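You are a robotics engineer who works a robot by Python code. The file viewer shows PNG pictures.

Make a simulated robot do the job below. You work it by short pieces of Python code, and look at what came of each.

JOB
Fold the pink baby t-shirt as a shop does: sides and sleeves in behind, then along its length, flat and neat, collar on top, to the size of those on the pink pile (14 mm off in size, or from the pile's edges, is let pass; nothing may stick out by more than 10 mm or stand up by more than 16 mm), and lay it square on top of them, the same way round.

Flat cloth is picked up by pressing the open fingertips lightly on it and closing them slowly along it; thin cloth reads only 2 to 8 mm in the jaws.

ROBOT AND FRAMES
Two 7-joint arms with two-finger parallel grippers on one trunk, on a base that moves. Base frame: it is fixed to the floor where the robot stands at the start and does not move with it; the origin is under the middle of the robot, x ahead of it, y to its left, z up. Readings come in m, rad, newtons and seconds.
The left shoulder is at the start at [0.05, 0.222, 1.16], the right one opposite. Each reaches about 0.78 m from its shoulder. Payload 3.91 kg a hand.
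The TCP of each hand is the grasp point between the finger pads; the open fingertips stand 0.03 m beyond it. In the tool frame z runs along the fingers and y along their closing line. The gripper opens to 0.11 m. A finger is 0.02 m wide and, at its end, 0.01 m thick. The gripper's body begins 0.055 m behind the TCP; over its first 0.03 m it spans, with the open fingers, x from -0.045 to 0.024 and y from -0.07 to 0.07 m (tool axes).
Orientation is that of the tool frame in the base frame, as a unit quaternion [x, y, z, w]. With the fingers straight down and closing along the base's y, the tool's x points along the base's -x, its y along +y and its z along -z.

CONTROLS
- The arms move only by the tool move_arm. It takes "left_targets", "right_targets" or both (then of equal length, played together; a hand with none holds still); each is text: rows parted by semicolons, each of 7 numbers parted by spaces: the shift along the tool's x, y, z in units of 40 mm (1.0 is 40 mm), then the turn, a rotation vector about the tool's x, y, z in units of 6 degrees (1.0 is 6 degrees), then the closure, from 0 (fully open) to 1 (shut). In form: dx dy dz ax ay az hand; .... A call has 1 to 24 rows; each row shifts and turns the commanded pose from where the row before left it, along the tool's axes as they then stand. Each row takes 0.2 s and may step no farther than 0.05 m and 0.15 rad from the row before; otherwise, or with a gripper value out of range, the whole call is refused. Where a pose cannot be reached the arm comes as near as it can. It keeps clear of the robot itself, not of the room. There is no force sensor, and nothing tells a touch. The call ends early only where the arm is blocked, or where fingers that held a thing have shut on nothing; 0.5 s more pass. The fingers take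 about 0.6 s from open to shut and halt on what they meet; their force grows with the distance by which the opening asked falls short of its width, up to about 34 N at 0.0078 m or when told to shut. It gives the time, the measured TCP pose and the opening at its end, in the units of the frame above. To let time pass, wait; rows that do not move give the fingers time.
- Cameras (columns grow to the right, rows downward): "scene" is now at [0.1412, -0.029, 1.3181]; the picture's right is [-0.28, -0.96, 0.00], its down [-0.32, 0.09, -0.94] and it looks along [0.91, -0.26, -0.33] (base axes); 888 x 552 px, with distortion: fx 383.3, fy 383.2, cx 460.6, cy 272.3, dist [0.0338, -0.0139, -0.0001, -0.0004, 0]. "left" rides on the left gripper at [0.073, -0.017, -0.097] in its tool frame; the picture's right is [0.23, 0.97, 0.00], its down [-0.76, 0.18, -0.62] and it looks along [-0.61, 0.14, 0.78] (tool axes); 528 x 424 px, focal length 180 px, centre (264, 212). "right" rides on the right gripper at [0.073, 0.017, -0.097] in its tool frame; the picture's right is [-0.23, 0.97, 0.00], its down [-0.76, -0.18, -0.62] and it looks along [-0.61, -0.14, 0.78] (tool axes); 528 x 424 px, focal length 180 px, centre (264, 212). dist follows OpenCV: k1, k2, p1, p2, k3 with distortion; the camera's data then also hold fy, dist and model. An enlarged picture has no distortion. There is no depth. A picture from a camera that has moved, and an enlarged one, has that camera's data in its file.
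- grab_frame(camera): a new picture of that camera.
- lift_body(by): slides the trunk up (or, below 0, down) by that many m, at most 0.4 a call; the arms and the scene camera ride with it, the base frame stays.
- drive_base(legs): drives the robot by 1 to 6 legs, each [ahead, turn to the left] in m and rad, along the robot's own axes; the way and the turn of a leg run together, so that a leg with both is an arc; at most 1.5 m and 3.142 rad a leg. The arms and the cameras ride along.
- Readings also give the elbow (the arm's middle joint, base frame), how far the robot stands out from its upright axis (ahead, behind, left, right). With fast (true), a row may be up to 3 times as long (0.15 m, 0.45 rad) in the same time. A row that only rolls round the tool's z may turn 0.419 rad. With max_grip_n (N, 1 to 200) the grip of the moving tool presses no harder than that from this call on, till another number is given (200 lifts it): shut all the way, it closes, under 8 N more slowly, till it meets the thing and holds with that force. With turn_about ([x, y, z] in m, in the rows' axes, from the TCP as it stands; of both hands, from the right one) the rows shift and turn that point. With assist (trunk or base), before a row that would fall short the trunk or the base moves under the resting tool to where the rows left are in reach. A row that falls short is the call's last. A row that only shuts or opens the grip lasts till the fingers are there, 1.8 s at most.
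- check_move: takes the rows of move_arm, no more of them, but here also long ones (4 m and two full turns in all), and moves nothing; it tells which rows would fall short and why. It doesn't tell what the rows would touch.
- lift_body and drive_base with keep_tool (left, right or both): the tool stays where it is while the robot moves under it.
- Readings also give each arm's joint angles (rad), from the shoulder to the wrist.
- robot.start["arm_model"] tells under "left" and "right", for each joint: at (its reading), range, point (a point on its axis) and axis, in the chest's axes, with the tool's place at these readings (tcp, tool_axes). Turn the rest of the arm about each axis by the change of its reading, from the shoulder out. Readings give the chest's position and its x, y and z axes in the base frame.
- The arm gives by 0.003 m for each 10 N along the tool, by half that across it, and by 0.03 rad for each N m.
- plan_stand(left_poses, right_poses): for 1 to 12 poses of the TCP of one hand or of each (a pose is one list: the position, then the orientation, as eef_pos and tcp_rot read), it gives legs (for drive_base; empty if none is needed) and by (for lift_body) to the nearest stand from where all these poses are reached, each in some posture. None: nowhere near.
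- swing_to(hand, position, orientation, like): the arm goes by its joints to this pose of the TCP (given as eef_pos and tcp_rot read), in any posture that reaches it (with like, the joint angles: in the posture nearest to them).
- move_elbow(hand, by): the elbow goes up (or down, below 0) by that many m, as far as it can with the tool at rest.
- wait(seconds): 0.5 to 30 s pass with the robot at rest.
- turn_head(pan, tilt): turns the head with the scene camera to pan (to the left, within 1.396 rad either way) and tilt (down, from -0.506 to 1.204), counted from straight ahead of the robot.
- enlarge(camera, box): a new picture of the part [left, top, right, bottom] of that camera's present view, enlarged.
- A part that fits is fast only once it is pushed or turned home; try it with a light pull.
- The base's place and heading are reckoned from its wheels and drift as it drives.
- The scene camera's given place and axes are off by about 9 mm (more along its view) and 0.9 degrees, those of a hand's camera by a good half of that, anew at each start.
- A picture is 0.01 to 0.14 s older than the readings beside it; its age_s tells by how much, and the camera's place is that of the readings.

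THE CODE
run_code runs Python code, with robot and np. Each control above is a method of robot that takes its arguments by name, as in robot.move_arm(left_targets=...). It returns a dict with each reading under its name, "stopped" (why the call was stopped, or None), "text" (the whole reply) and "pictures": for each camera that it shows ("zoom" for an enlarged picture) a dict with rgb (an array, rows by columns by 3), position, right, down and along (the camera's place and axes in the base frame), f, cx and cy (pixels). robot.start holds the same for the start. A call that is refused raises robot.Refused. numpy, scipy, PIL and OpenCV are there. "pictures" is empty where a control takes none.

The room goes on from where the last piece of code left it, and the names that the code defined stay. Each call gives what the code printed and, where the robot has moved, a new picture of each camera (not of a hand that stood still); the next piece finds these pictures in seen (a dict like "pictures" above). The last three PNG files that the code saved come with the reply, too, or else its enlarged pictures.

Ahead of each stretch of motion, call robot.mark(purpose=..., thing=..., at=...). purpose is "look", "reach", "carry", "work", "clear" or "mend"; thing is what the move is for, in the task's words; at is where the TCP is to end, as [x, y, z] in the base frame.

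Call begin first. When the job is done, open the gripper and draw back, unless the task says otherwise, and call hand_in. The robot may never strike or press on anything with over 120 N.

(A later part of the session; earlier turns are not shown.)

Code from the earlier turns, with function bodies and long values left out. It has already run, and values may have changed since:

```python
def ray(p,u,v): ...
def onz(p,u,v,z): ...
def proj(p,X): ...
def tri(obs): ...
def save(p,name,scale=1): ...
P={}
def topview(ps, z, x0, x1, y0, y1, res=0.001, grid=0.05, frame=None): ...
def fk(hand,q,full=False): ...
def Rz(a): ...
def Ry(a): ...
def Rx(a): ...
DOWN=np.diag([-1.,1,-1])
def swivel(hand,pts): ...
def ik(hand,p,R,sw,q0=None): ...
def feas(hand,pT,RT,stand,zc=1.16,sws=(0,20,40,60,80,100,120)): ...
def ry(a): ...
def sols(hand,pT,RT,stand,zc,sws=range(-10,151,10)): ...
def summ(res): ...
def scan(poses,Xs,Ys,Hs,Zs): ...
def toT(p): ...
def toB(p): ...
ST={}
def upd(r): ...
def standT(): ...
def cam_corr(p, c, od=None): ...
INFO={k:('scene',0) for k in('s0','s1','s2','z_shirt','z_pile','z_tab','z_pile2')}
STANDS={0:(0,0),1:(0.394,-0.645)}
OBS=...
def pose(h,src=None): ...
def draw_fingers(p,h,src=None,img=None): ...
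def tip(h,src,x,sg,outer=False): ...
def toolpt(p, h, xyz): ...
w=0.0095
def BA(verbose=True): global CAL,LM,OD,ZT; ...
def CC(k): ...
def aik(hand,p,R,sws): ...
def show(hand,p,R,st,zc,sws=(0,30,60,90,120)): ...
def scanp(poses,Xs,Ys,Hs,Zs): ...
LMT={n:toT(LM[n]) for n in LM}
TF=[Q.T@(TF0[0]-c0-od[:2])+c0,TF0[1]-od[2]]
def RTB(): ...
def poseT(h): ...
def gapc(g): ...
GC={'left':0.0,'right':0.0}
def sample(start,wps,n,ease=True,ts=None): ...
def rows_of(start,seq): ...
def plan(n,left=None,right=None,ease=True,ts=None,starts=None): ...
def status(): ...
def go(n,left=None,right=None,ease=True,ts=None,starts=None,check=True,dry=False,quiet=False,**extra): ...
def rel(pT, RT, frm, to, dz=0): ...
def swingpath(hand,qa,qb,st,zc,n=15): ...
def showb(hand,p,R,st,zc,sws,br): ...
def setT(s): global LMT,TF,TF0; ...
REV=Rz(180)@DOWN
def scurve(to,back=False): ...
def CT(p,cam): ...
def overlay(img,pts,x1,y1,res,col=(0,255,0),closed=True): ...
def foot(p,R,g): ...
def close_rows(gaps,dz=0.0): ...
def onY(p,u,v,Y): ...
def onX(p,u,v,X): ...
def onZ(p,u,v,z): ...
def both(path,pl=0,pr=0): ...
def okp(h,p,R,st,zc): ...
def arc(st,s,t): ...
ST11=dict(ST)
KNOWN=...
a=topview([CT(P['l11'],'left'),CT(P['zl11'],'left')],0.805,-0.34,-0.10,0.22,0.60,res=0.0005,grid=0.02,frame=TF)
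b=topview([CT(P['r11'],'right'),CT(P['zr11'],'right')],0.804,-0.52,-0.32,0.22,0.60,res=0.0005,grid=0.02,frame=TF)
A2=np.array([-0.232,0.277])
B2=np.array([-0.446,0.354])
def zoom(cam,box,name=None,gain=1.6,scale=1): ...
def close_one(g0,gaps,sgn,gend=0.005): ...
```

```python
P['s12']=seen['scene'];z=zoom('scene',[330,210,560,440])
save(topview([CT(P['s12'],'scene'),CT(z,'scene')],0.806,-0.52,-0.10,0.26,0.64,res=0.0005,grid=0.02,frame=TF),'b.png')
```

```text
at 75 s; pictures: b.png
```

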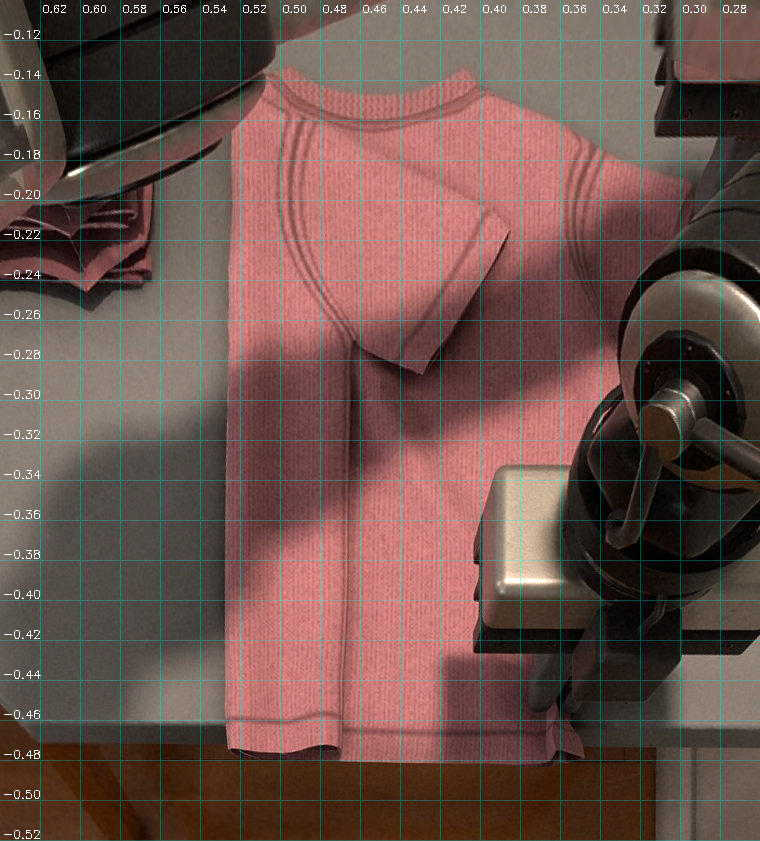

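```python
def tcp_of(tipp,R): return np.array(tipp,float)-0.03*R[:,2]
def pressed(h,z):
    p,R=poseT(h);p=p.copy();p[2]=z;return (p,R,GC[h])
def tw(x,path,R0,c=1): return [(tcp_of([x,y,z],Rx(-ro)@R0),Rx(-ro)@R0,c) for y,z,ro in path]
Lp=tw(A2[0],[(0.303,0.836,-3),(0.343,0.87,0),(0.39,0.878,6),(0.435,0.856,14),(0.470,0.826,20)],DOWN)
Rp=tw(B2[0],[(0.365,0.815,0),(0.376,0.831,1),(0.394,0.838,5),(0.414,0.833,11),(0.432,0.822,15)],REV)
robot.mark(purpose="work", thing="second side and sleeve of the pink baby t-shirt", at=list(toB(Lp[-1][0])))
go(18,left=Lp,right=Rp,ts=[0,1,2,3,4,5],starts={'left':pressed('left',0.829),'right':pressed('right',0.829)})
```

```text
["left joints allow a turn about the tool's z of: [4.189, -1.92]", "right joints allow a turn about the tool's z of: [2.269, -4.014]"]
stand [ -0.778   0.542 -39.677] zc 1.1609 out [0.5, 0.29, 0.53, 0.29] t 78.5
left [-0.2318  0.4821  0.8558] z [-0.007 -0.336 -0.942] y [-0.001  0.942 -0.336] gap 0.0019 E [-0.364  0.801  1.018] sw 67 [ 0.55   0.97  -0.614  1.717  1.222 -1.354  1.141]
right [-0.4463  0.4411  0.8514] z [-0.004 -0.258 -0.966] y [ 0.003 -0.966  0.258] gap 0.0029 E [-0.607  0.255  1.082] sw 85 [ 1.297 -0.304 -1.758  1.379 -1.939  1.651  1.037]
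at 79 s; pictures: scene, right, left
```

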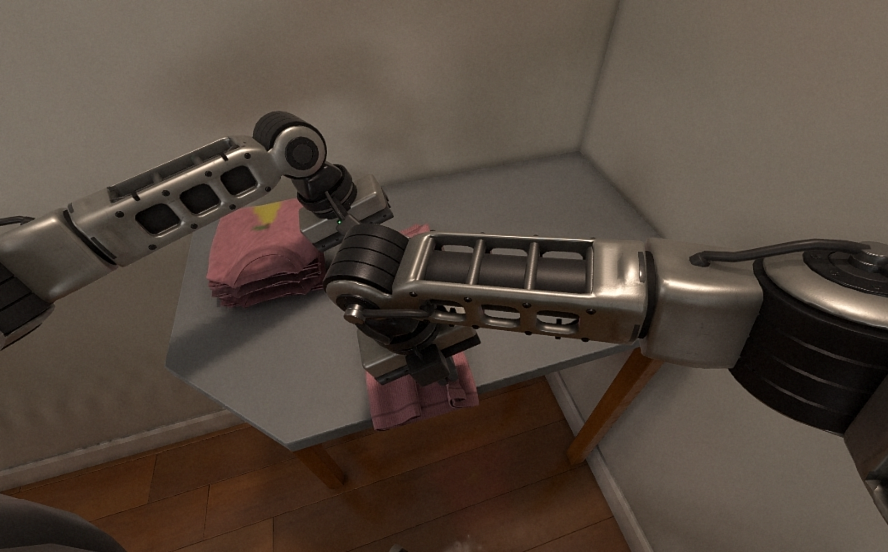

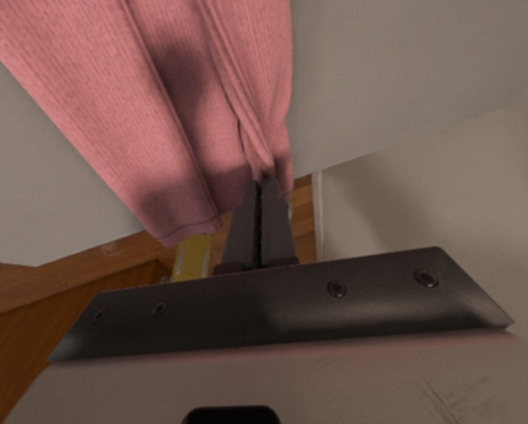

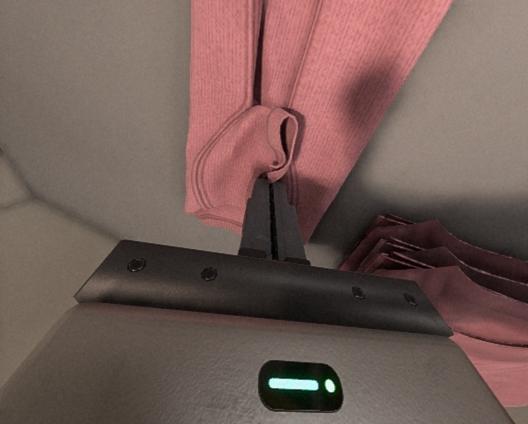

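```python
P['s13']=seen['scene'];P['l13']=seen['left'];P['r13']=seen['right']
zs=zoom('scene',[350,345,500,438],'a.png',1.8)
zl=zoom('left',[160,50,400,243],'b.png',1.3,1.6);zr=zoom('right',[130,60,350,237])
a=topview([CT(P['l13'],'left'),CT(zl,'left')],0.81,-0.36,-0.10,0.32,0.58,res=0.0005,grid=0.02,frame=TF)
b=topview([CT(P['r13'],'right'),CT(zr,'right')],0.808,-0.52,-0.26,0.32,0.58,res=0.0005,grid=0.02,frame=TF)
save(np.hstack([a,b]),'c.png')
```

```text
at 79 s; pictures: a.png, b.png, c.png
```

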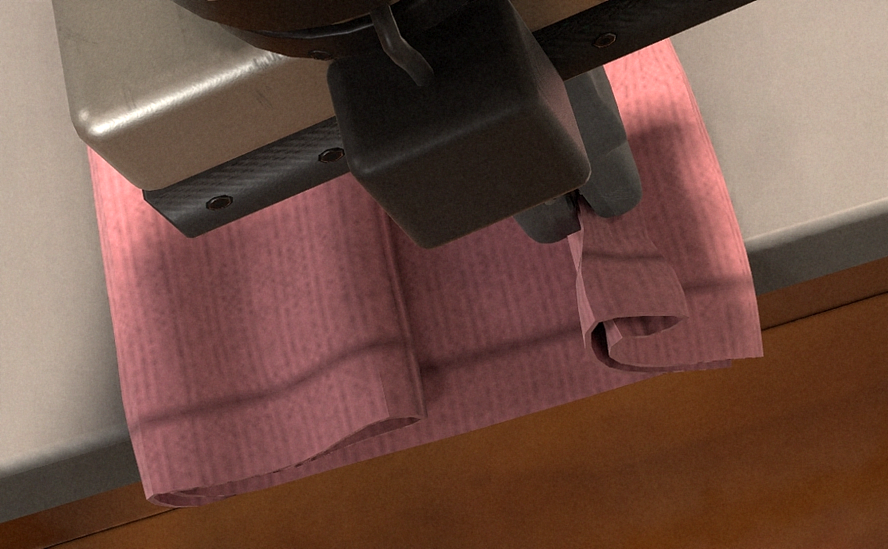

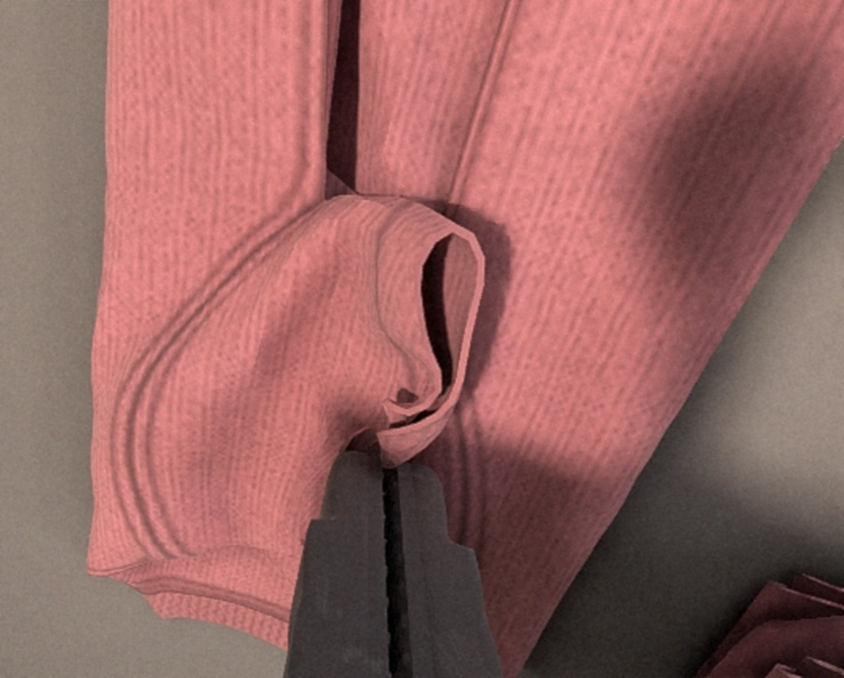

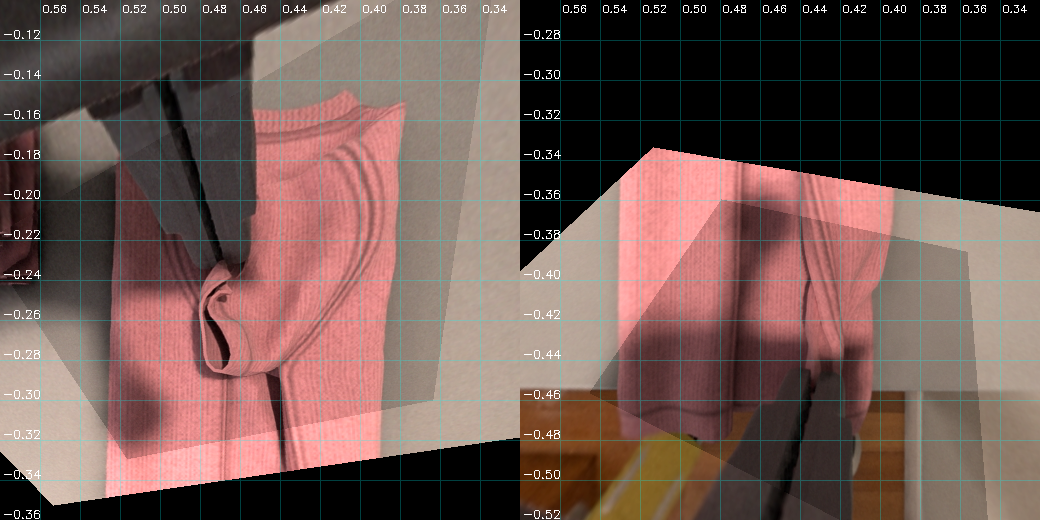

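```python
Lp=tw(A2[0],[(0.463,0.825,20)],DOWN);Rp=tw(B2[0],[(0.415,0.824,15),(0.400,0.822,18)],REV)
robot.mark(purpose="work", thing="second side and sleeve of the pink baby t-shirt", at=list(toB(Rp[-1][0])))
go(7,left=Lp,right=Rp)
def look2():
    g=lambda c:robot.grab_frame(camera=c)['pictures'][c]
    l,r_=g('left'),g('right')
    zl=zoom('left',[140,0,420,225]);zr=zoom('right',[110,0,390,225])
    a=topview([CT(l,'left'),CT(zl,'left')],0.81,-0.36,-0.10,0.32,0.58,res=0.0005,grid=0.02,frame=TF)
    b=topview([CT(r_,'right'),CT(zr,'right')],0.808,-0.52,-0.26,0.32,0.58,res=0.0005,grid=0.02,frame=TF)
    save(np.hstack([a,b]),'c.png')
zs=zoom('scene',[350,345,500,438],'a.png',1.8);look2()
```

```text
["left joints allow a turn about the tool's z of: [4.189, -2.793]", "right joints allow a turn about the tool's z of: [2.269, -4.014]"]
stand [ -0.778   0.542 -39.677] zc 1.1609 out [0.51, 0.29, 0.53, 0.29] t 80.6
left [-0.2317  0.4728  0.8527] z [-0.003 -0.343 -0.939] y [ 0.002  0.939 -0.343] gap 0.0019 E [-0.363  0.794  1.013] sw 66 [ 0.56   0.942 -0.625  1.703  1.201 -1.347  1.147]
right [-0.4458  0.4087  0.8502] z [-0.003 -0.31  -0.951] y [ 0.003 -0.951  0.31 ] gap 0.0029 E [-0.612  0.238  1.087] sw 87 [ 1.321 -0.248 -1.782  1.41  -1.953  1.66   1.018]
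at 81 s; pictures: scene, right, left, a.png, c.png
```

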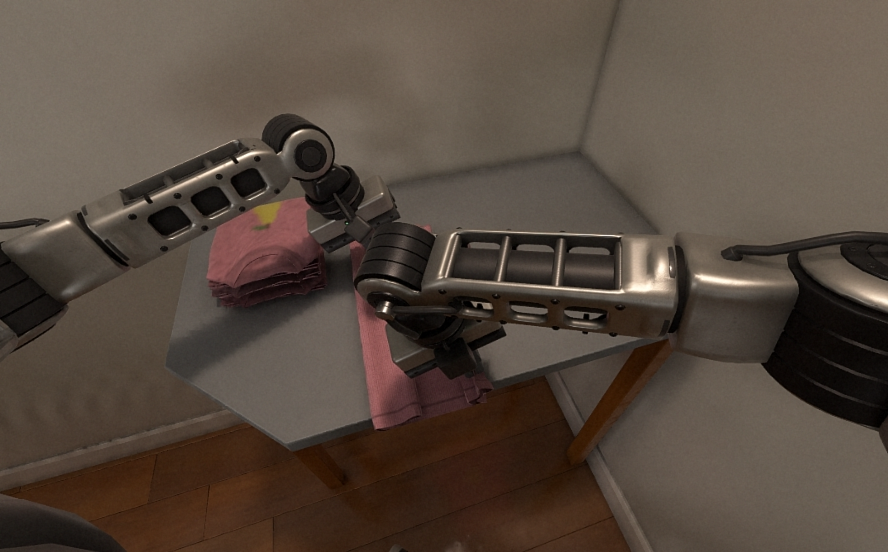

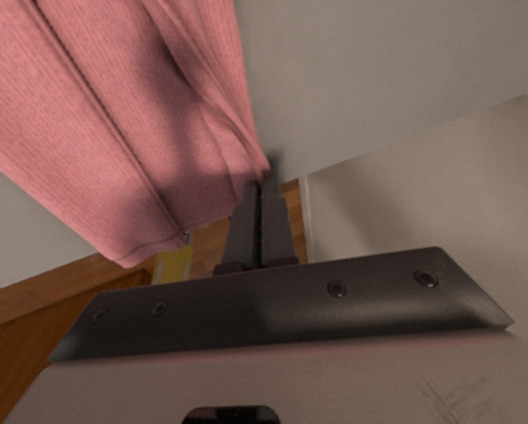

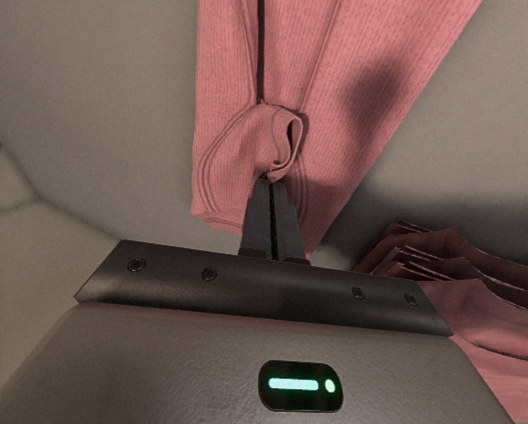

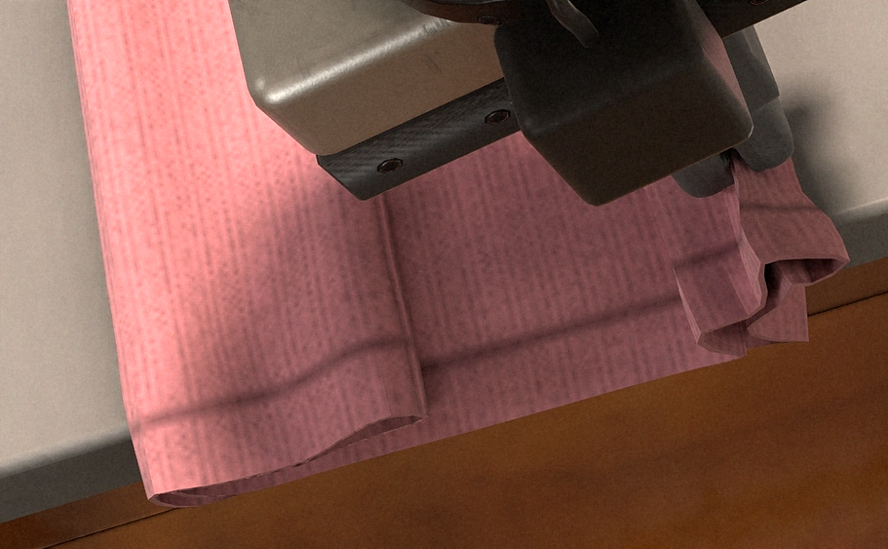

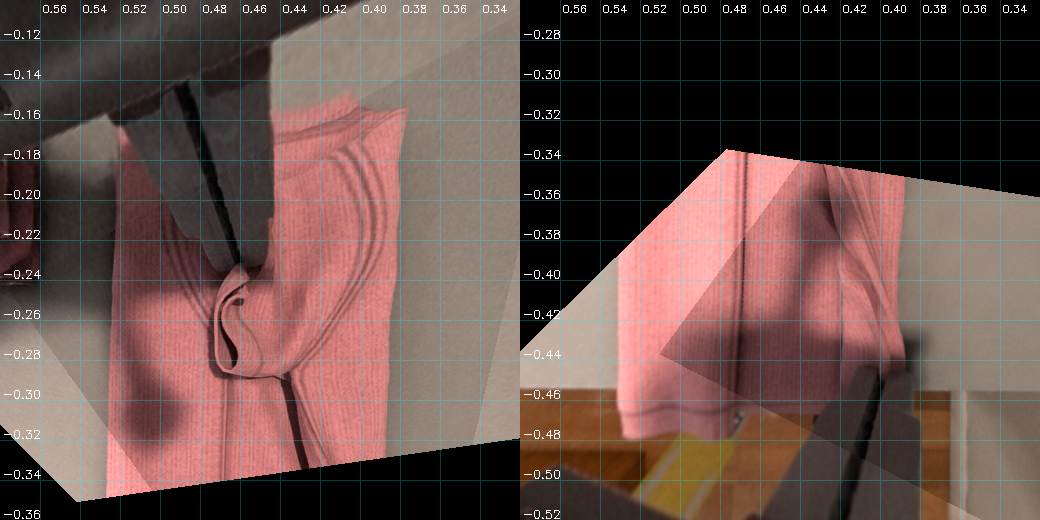

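```python
Lp=tw(A2[0],[(0.432,0.856,14),(0.385,0.88,6),(0.335,0.866,0),(0.303,0.838,-3)],DOWN)
Rp=tw(B2[0],[(0.396,0.832,10),(0.38,0.832,4),(0.365,0.821,0),(0.357,0.811,-3)],REV)
robot.mark(purpose="mend", thing="second side and sleeve of the pink baby t-shirt", at=list(toB(Rp[-1][0])))
go(12,left=Lp,right=Rp,ts=[0,1,2,3,4])
zs=zoom('scene',[350,300,580,443],'a.png',1.8)
```

```text
["left joints allow a turn about the tool's z of: [4.189, -1.92]", "right joints allow a turn about the tool's z of: [2.793, -3.665]"]
stand [ -0.778   0.542 -39.677] zc 1.161 out [0.63, 0.29, 0.35, 0.29] t 83.4
left [-0.2312  0.3013  0.8674] z [ 0.005  0.049 -0.999] y [-0.005  0.999  0.049] gap 0.0019 E [-0.356  0.552  1.047] sw 54 [ 1.134  0.23  -0.963  0.88   0.906 -1.691  1.183]
right [-0.4461  0.356   0.8412] z [ 0.005  0.049 -0.999] y [-0.001 -0.999 -0.049] gap 0.0027 E [-0.664  0.16   1.067] sw 81 [ 1.253  0.075 -1.635  1.513 -1.852  1.431  0.773]
at 83 s; pictures: scene, right, left, a.png
```

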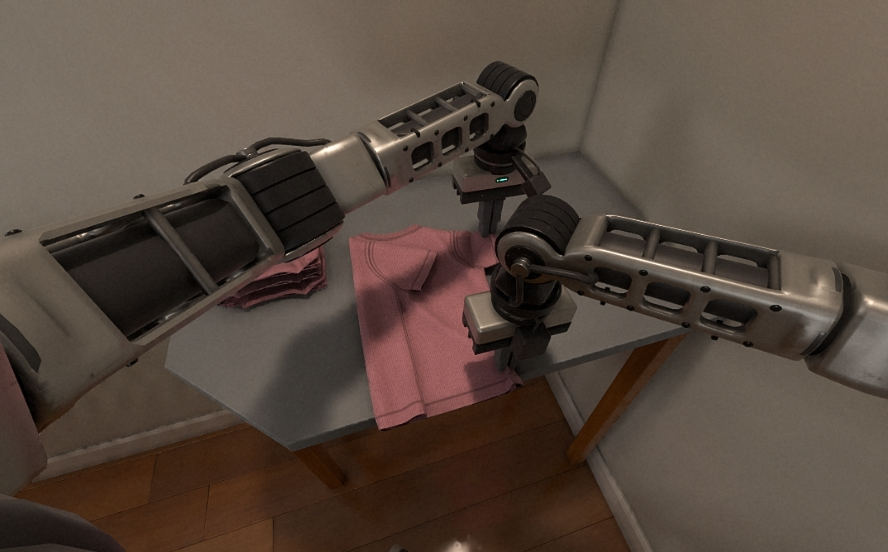

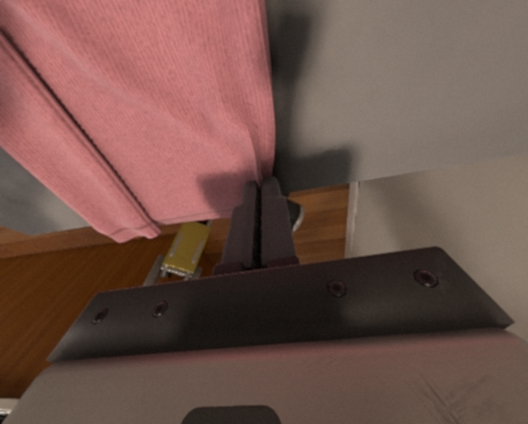

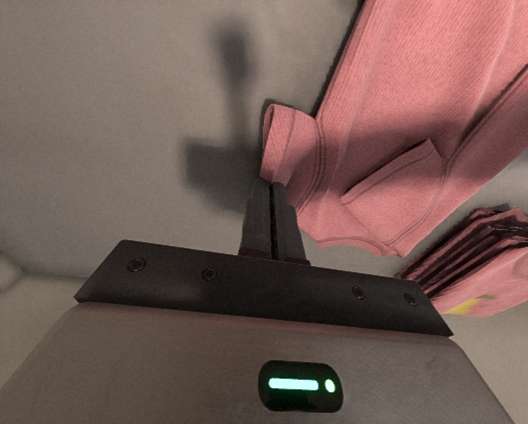

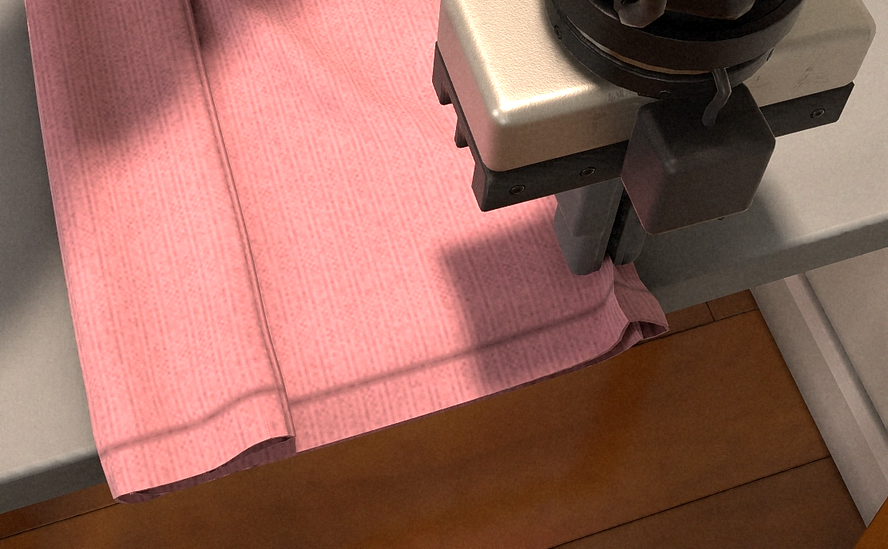

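```python
Lp=tw(A2[0],[(0.343,0.868,0),(0.39,0.874,6),(0.432,0.854,14),(0.464,0.826,20)],DOWN)
Rp=tw(B2[0],[(0.364,0.819,3),(0.374,0.824,9),(0.386,0.825,16),(0.398,0.823,22)],REV)
robot.mark(purpose="work", thing="second side and sleeve of the pink baby t-shirt", at=list(toB(Lp[-1][0])))
go(14,left=Lp,right=Rp,ts=[0,1,2,3,4])
zs=zoom('scene',[370,345,520,438],'a.png',1.8);look2()
```

```text
["left joints allow a turn about the tool's z of: [4.189, -2.618]", "right joints allow a turn about the tool's z of: [2.094, -4.014]"]
stand [ -0.778   0.542 -39.677] zc 1.1608 out [0.51, 0.29, 0.53, 0.29] t 86.6
left [-0.2321  0.4743  0.8548] z [ 0.    -0.342 -0.94 ] y [ 0.002  0.94  -0.342] gap 0.0019 E [-0.362  0.797  1.018] sw 67 [ 0.572  0.962 -0.644  1.714  1.211 -1.337  1.155]
right [-0.4465  0.4084  0.8512] z [ 0.002 -0.373 -0.928] y [-0.005 -0.928  0.373] gap 0.0027 E [-0.608  0.248  1.089] sw 89 [ 1.328 -0.281 -1.806  1.395 -1.97   1.698  1.044]
at 87 s; pictures: scene, right, left, a.png, c.png
```

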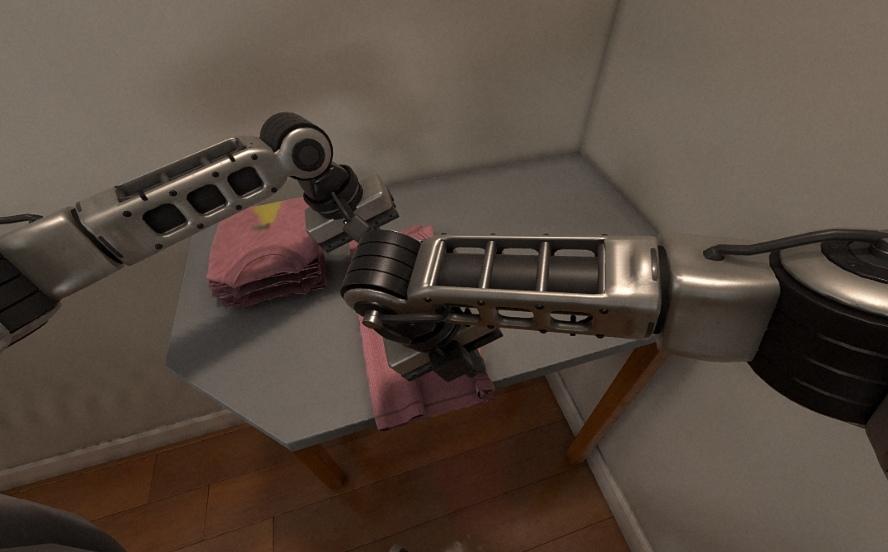

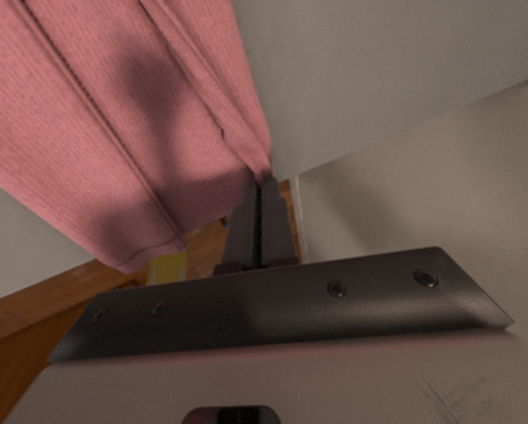

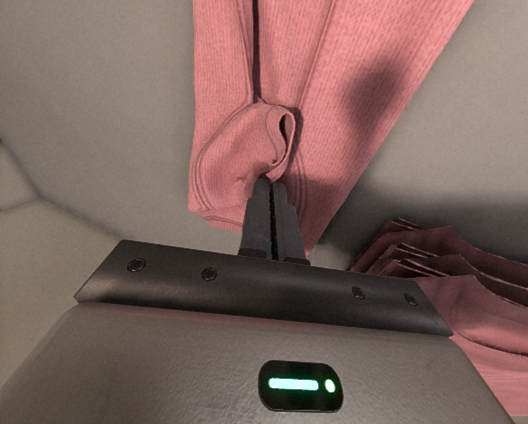

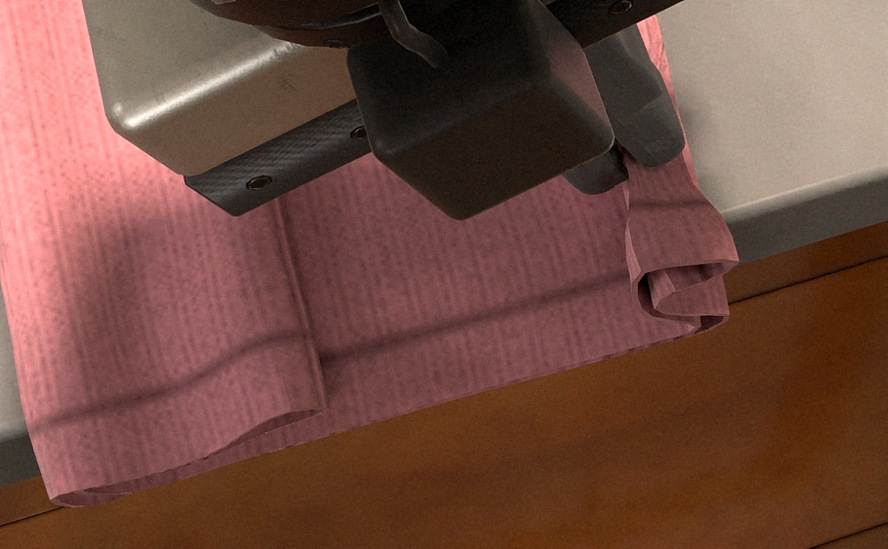

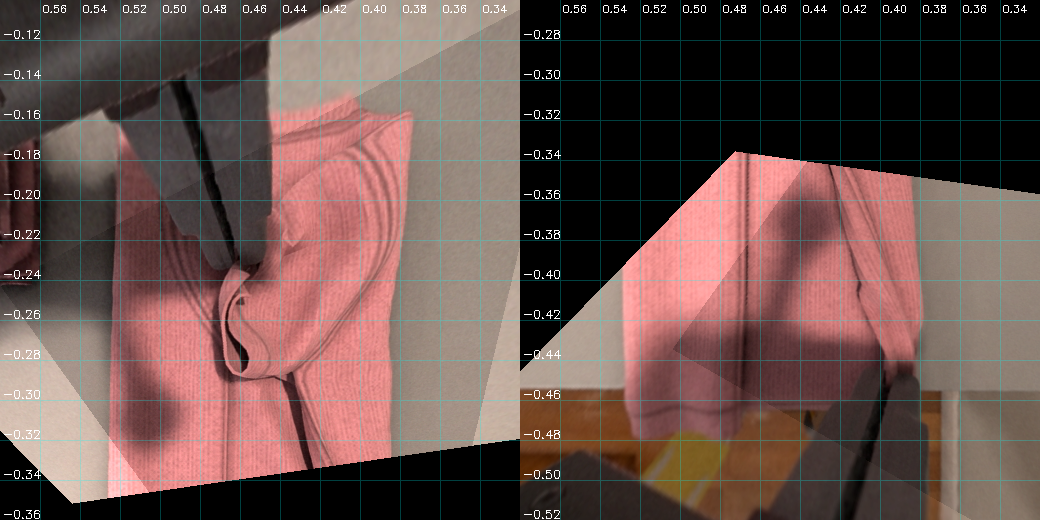

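```python
Rp=tw(B2[0],[(0.405,0.822,16)],REV,gapc(0.018))
robot.mark(purpose="work", thing="second side of the pink baby t-shirt", at=list(toB(Rp[-1][0])))
kw,seq=plan(3,right=Rp,ease=False)
rows=[r.split() for r in kw['right_targets'].split(';')]
for r_ in rows:r_[6]='%.4f'%gapc(0.018)
upd(robot.move_arm(right_targets=';'.join(' '.join(r_) for r_ in rows)));GC['right']=gapc(0.018);status()
zs=zoom('scene',[410,350,520,418],'a.png',1.8);zoom('right',[165,80,365,240],'b.png',1.4)
```

```text
stand [ -0.778   0.542 -39.677] zc 1.1608 out [0.51, 0.29, 0.53, 0.29] t 87.5
left [-0.2318  0.4743  0.8548] z [ 0.002 -0.341 -0.94 ] y [-0.     0.94  -0.341] gap 0.0019 E [-0.361  0.796  1.018] sw 67 [ 0.572  0.96  -0.644  1.712  1.211 -1.339  1.157]
right [-0.4457  0.4133  0.8511] z [-0.001 -0.278 -0.961] y [-0.002 -0.961  0.278] gap 0.0178 E [-0.613  0.237  1.085] sw 86 [ 1.314 -0.239 -1.765  1.417 -1.948  1.648  1.018]
at 88 s; pictures: scene, right, a.png, b.png
```

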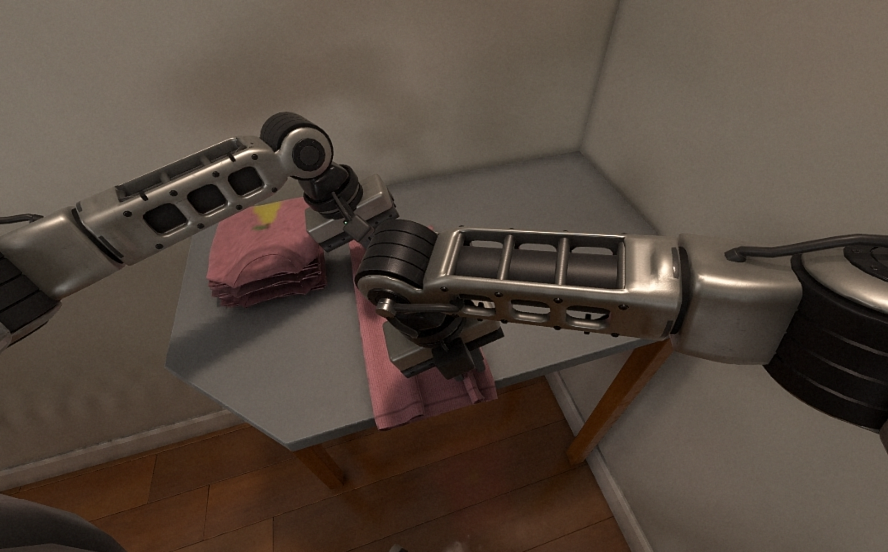

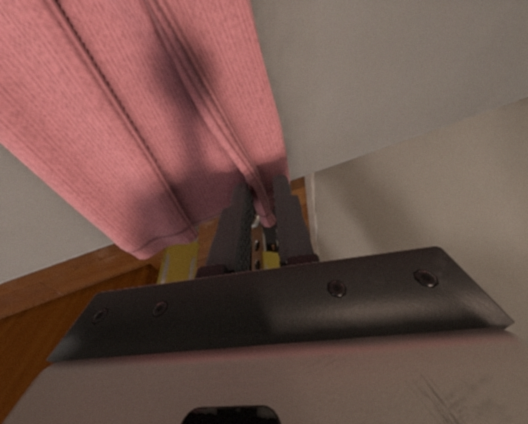

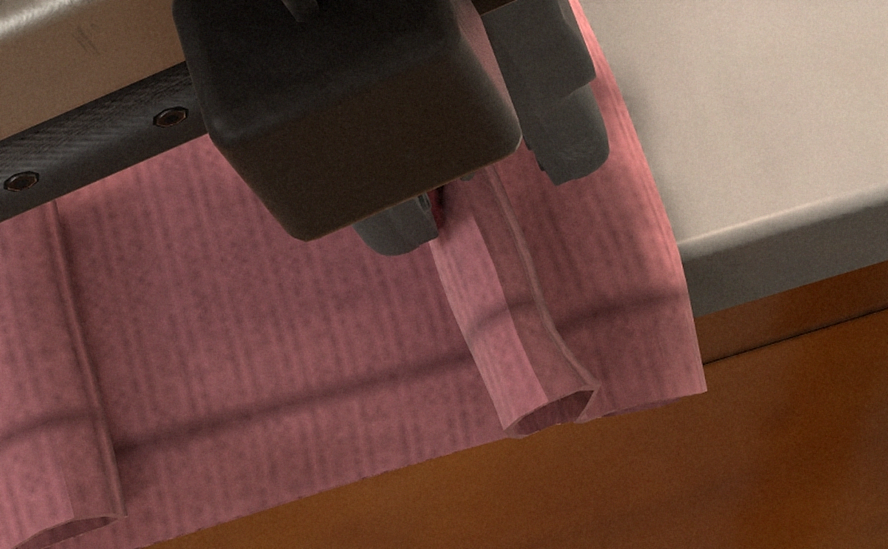

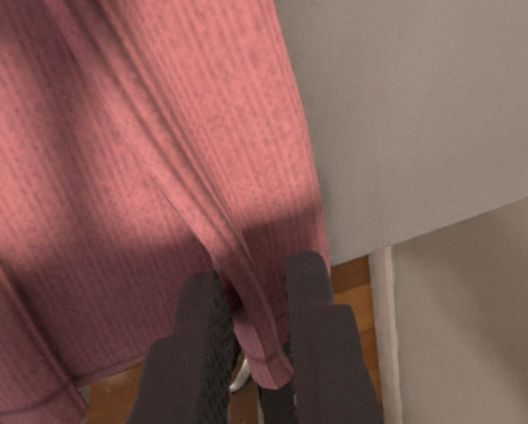

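```python
c=gapc(0.018)
Rp=tw(B2[0],[(0.425,0.820,8),(0.447,0.819,2),(0.452,0.835,0),(0.45,0.875,0)],REV,c)
Lp=tw(A2[0],[(0.472,0.826,14),(0.478,0.826,10),(0.480,0.826,8),(0.480,0.826,8)],DOWN,gapc(0.024))
robot.mark(purpose="work", thing="second side of the pink baby t-shirt", at=list(toB(Rp[-1][0])))
GC['left']=gapc(0.02)
go(10,left=Lp,right=Rp,ts=[0,1,2,2.6,3.6])
zs=zoom('scene',[350,340,520,445],'a.png',1.8);zoom('left',[165,60,385,237],'b.png',1.4,1.6)
```

```text
["left joints allow a turn about the tool's z of: [4.189, -2.094]", "right joints allow a turn about the tool's z of: [2.269, -4.014]"]
stand [ -0.778   0.542 -39.677] zc 1.1608 out [0.51, 0.29, 0.52, 0.29] t 90.2
left [-0.2322  0.4846  0.856 ] z [-0.005 -0.137 -0.991] y [-0.003  0.991 -0.137] gap 0.0229 E [-0.35   0.773  1.02 ] sw 66 [ 0.689  0.906 -0.733  1.67   1.136 -1.559  1.211]
right [-0.4465  0.4502  0.9045] z [-0.008 -0.001 -1.   ] y [ 0.007 -1.     0.001] gap 0.0178 E [-0.619  0.219  1.092] sw 79 [ 1.33  -0.18  -1.573  1.506 -1.803  1.602  0.986]
at 90 s; pictures: scene, right, left, a.png, b.png
```

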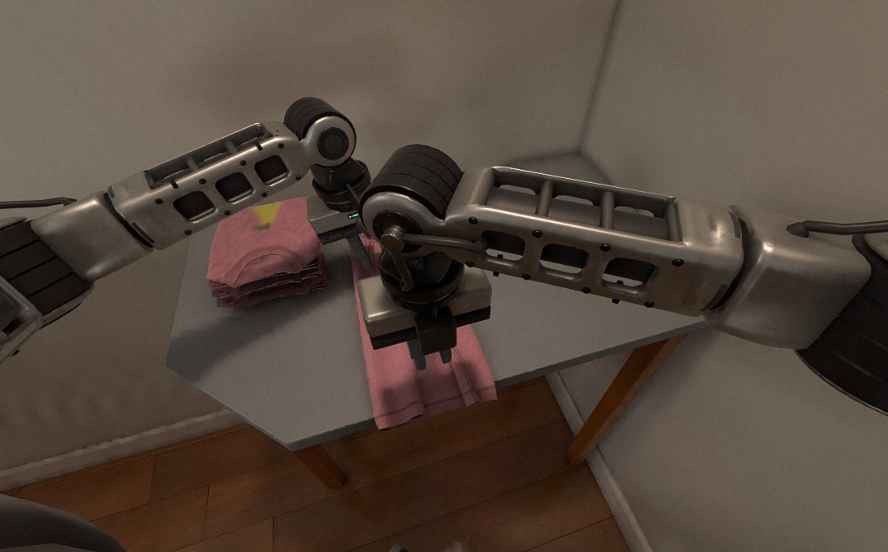

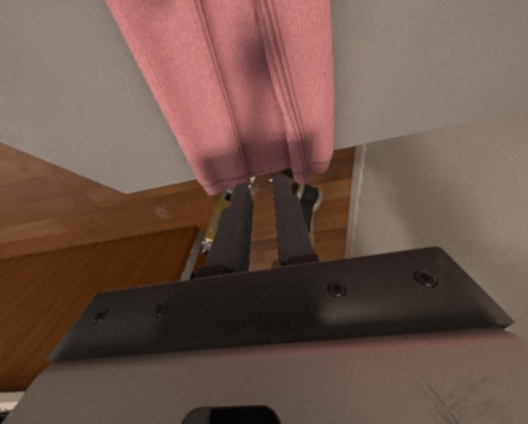

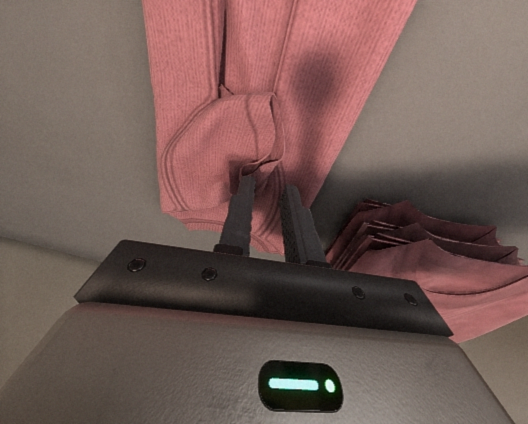

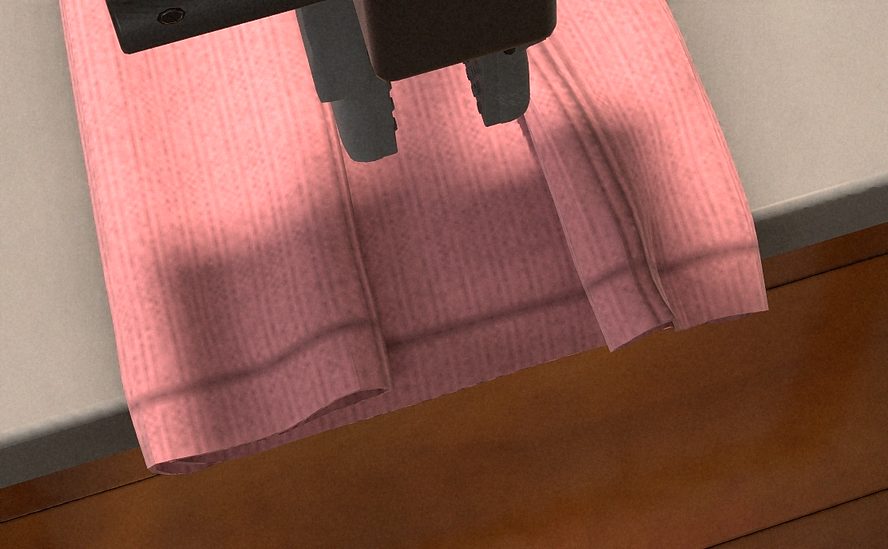

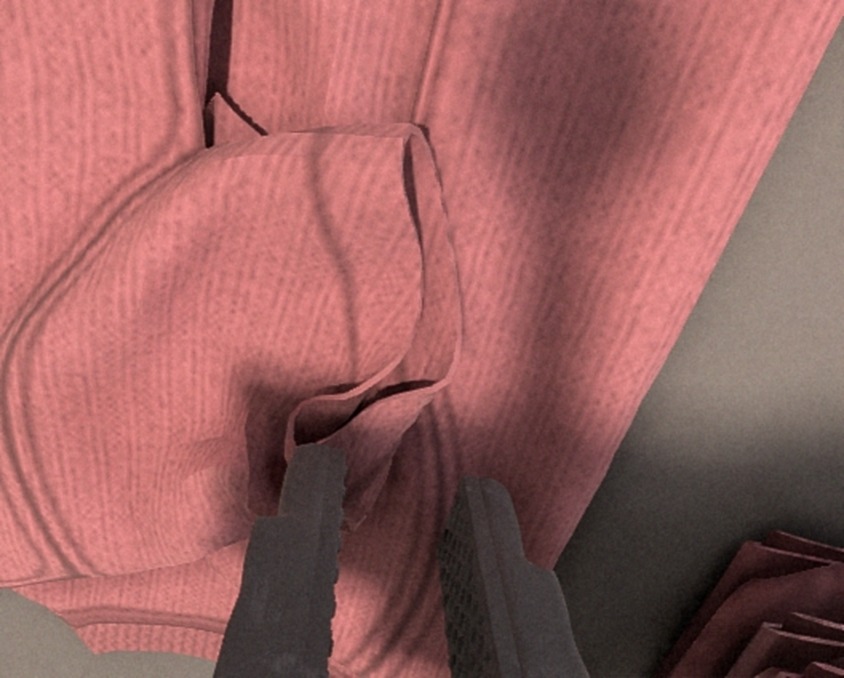

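```python
status()
c=gapc(0.023)
Lp=tw(A2[0],[(0.503,0.824,4),(0.527,0.825,0),(0.532,0.845,0),(0.525,0.89,0)],DOWN,c)
robot.mark(purpose="work", thing="second sleeve of the pink baby t-shirt", at=list(toB(Lp[-1][0])))
go(10,left=Lp,ts=[0,1,2,2.6,3.6])
zoom('left',[100,0,380,225],'b.png',1.3,1.6);look2()
```

```text
stand [ -0.778   0.542 -39.677] zc 1.1608 out [0.51, 0.29, 0.52, 0.29] t 90.2
left [-0.2322  0.4846  0.856 ] z [-0.005 -0.137 -0.991] y [-0.003  0.991 -0.137] gap 0.0229 E [-0.35   0.773  1.02 ] sw 66 [ 0.689  0.906 -0.733  1.67   1.136 -1.559  1.211]
right [-0.4465  0.4502  0.9045] z [-0.008 -0.001 -1.   ] y [ 0.007 -1.     0.001] gap 0.0178 E [-0.619  0.219  1.092] sw 79 [ 1.33  -0.18  -1.573  1.506 -1.803  1.602  0.986]
["left joints allow a turn about the tool's z of: [4.189, -1.745]"]
stand [ -0.778   0.542 -39.677] zc 1.1608 out [0.49, 0.29, 0.54, 0.29] t 92.6
left [-0.2322  0.5246  0.9203] z [ 0.007 -0.001 -1.   ] y [ 0.005  1.    -0.001] gap 0.0229 E [-0.34   0.786  1.049] sw 66 [ 0.791  0.991 -0.703  1.772  1.201 -1.806  1.241]
right [-0.4462  0.4505  0.9044] z [-0.008 -0.001 -1.   ] y [ 0.007 -1.     0.001] gap 0.0178 E [-0.618  0.221  1.092] sw 79 [ 1.33  -0.182 -1.573  1.503 -1.803  1.602  0.986]
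at 93 s; pictures: scene, left, b.png, c.png
```

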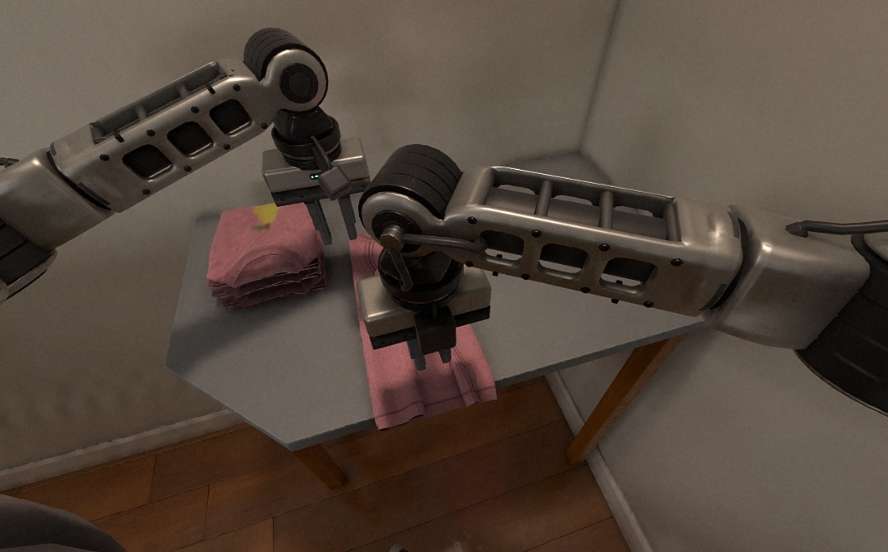

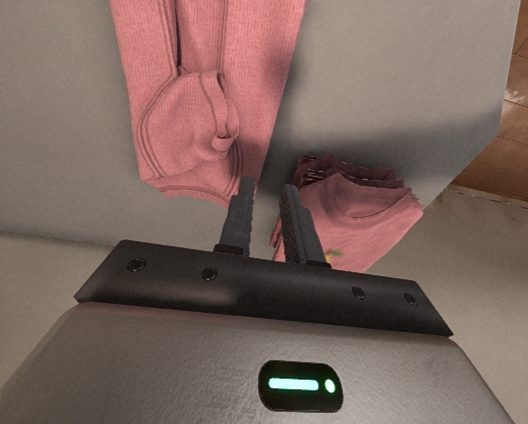

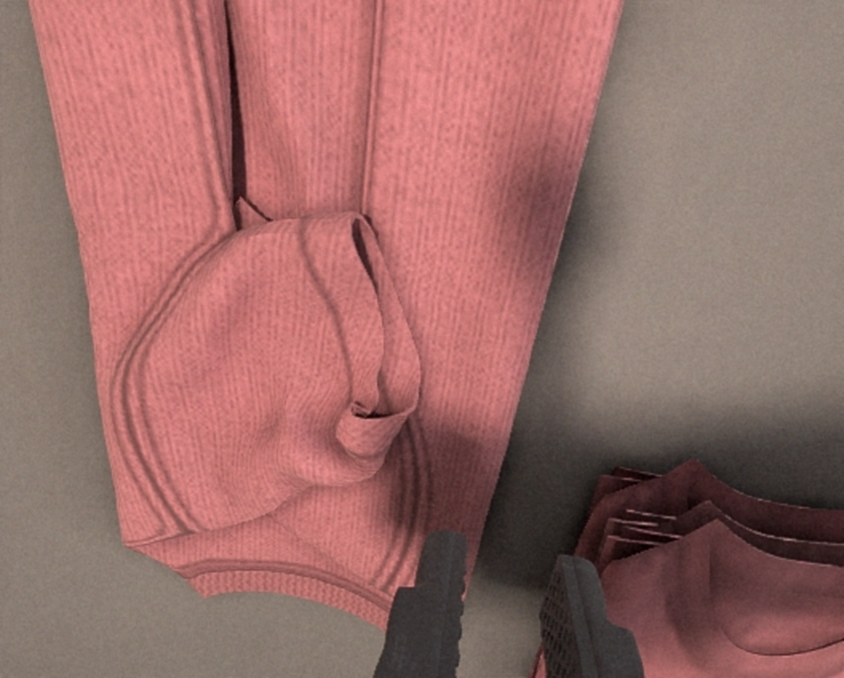

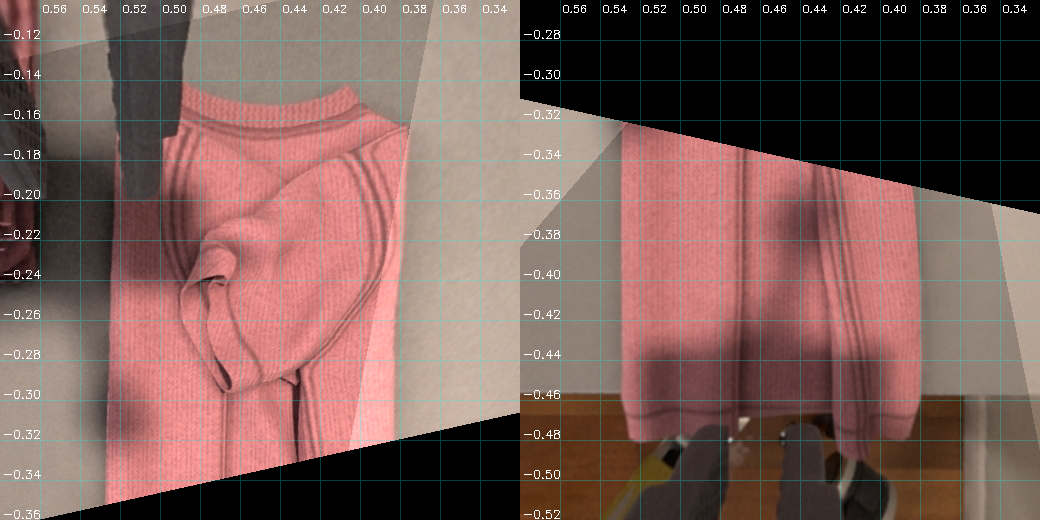

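```python
P['l15']=robot.grab_frame(camera='left')['pictures']['left']
P['zl15']=zoom('left',[180,85,270,157],'a.png',1.4,1.8)
l=CT(P['zl15'],'left');print(toT(l['position']))
```

```text
[-0.3067  0.5052  1.0138]
at 93 s; pictures: a.png
```

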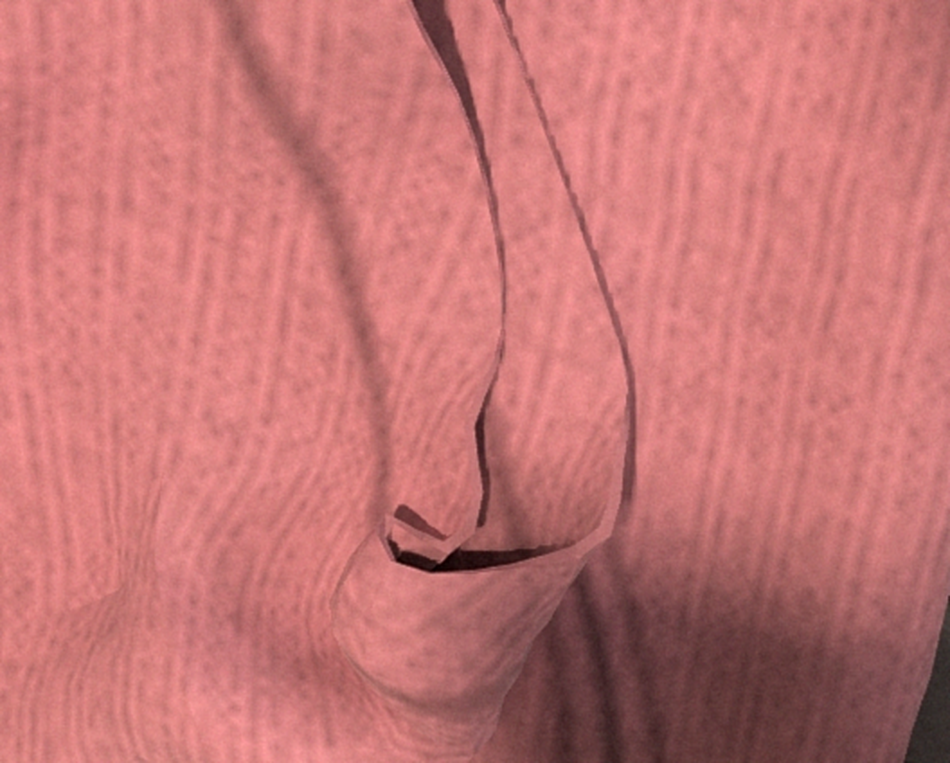

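```python
RC=Rz(90)@DOWN   # closing along X, camera toward -Y (right hand)
LC=Rz(-90)@DOWN  # closing along X, camera toward +Y (left hand)
robot.mark(purpose="mend", thing="curled cuff of the pink baby t-shirt", at=list(toB([-0.256,0.452,0.885])))
go(10,left=[([-0.245,0.485,0.918],Rz(-15)@DOWN,0.95),([-0.256,0.452,0.89],Rz(-28)@DOWN,1.0)],right=[([-0.44,0.36,0.93],Rz(-30)@REV,gapc(0.03)),([-0.41,0.27,0.94],Rz(-75)@REV,gapc(0.04))])
P['s16']=robot.grab_frame(camera='scene')['pictures']['scene']
P['z16']=zoom('scene',[330,215,480,308],'a.png',1.7)
print(onZ(CT(P['zl15'],'left'),395/1.8,530/1.8,0.828))
```

```text
Traceback (most recent call last):
  File "code65", line 5, in <module>
    go(10,left=[([-0.245,0.485,0.918],Rz(-15)@DOWN,0.95),([-0.256,0.452,0.89],Rz(-28)@DOWN,1.0)],right=[([-0.44,0.36,0.93],Rz(-30)@REV,gapc(0.03)),([-0.41,0.27,0.94],Rz(-75)@REV,gapc(0.04))])
    ~~^^^^^^^^^^^^^^^^^^^^^^^^^^^^^^^^^^^^^^^^^^^^^^^^^^^^^^^^^^^^^^^^^^^^^^^^^^^^^^^^^^^^^^^^^^^^^^^^^^^^^^^^^^^^^^^^^^^^^^^^^^^^^^^^^^^^^^^^^^^^^^^^^^^^^^^^^^^^^^^^^^^^^^^^^^^^^^^^^^^^^^^^^
  File "code21", line 51, in go
    r=upd(robot.move_arm(**kw,**extra))
          ~~~~~~~~~~~~~~^^^^^^^^^^^^^^
Refused: row 4 steps farther than a row can; nothing moved
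at 93 s; pictures: scene
```

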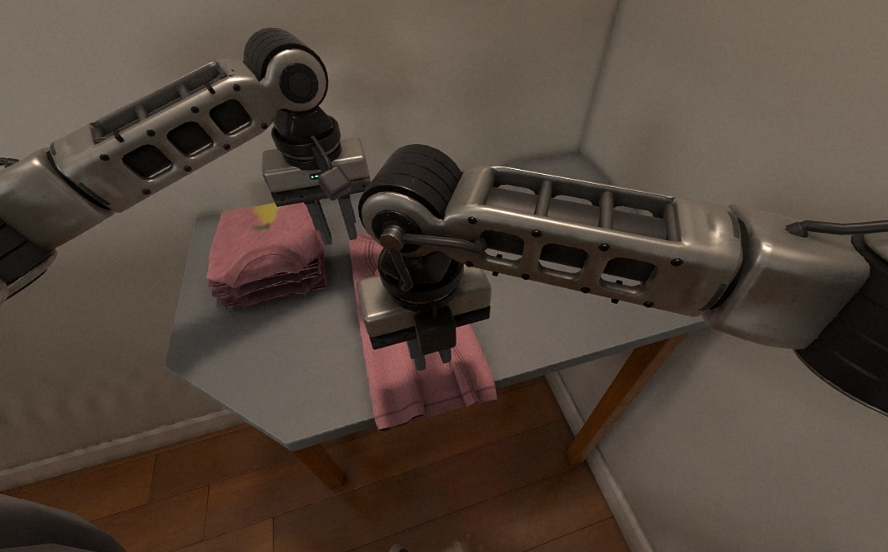

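```python
go(13,left=[([-0.245,0.485,0.918],Rz(-15)@DOWN,0.95),([-0.256,0.452,0.89],Rz(-28)@DOWN,1.0)],right=[([-0.44,0.36,0.93],Rz(-30)@REV,gapc(0.03)),([-0.41,0.27,0.94],Rz(-70)@REV,gapc(0.04))])
P['s16']=robot.grab_frame(camera='scene')['pictures']['scene']
P['z16']=zoom('scene',[330,215,480,308],'a.png',1.7)
print(onZ(CT(P['zl15'],'left'),395/1.8,530/1.8,0.828))
```

```text
["left joints allow a turn about the tool's z of: [3.84, -2.269]", "right joints allow a turn about the tool's z of: [1.222, -4.712]"]
stand [ -0.778   0.542 -39.677] zc 1.1608 out [0.54, 0.29, 0.5, 0.3] t 95.6
left [-0.2561  0.4519  0.8896] z [-0.006  0.001 -1.   ] y [ 0.469  0.883 -0.002] gap 0.0 E [-0.334  0.725  1.028] sw 63 [ 0.873  0.782 -0.85   1.67   1.112 -1.784  0.864]
right [-0.4109  0.2693  0.94  ] z [ 0.003  0.003 -1.   ] y [-0.94  -0.341 -0.004] gap 0.0394 E [-0.669  0.141  1.107] sw 77 [ 1.377  0.134 -1.408  1.382 -1.785  1.663  1.754]
[-0.2463  0.4715  0.828 ]
at 96 s; pictures: scene, right, left, a.png
```

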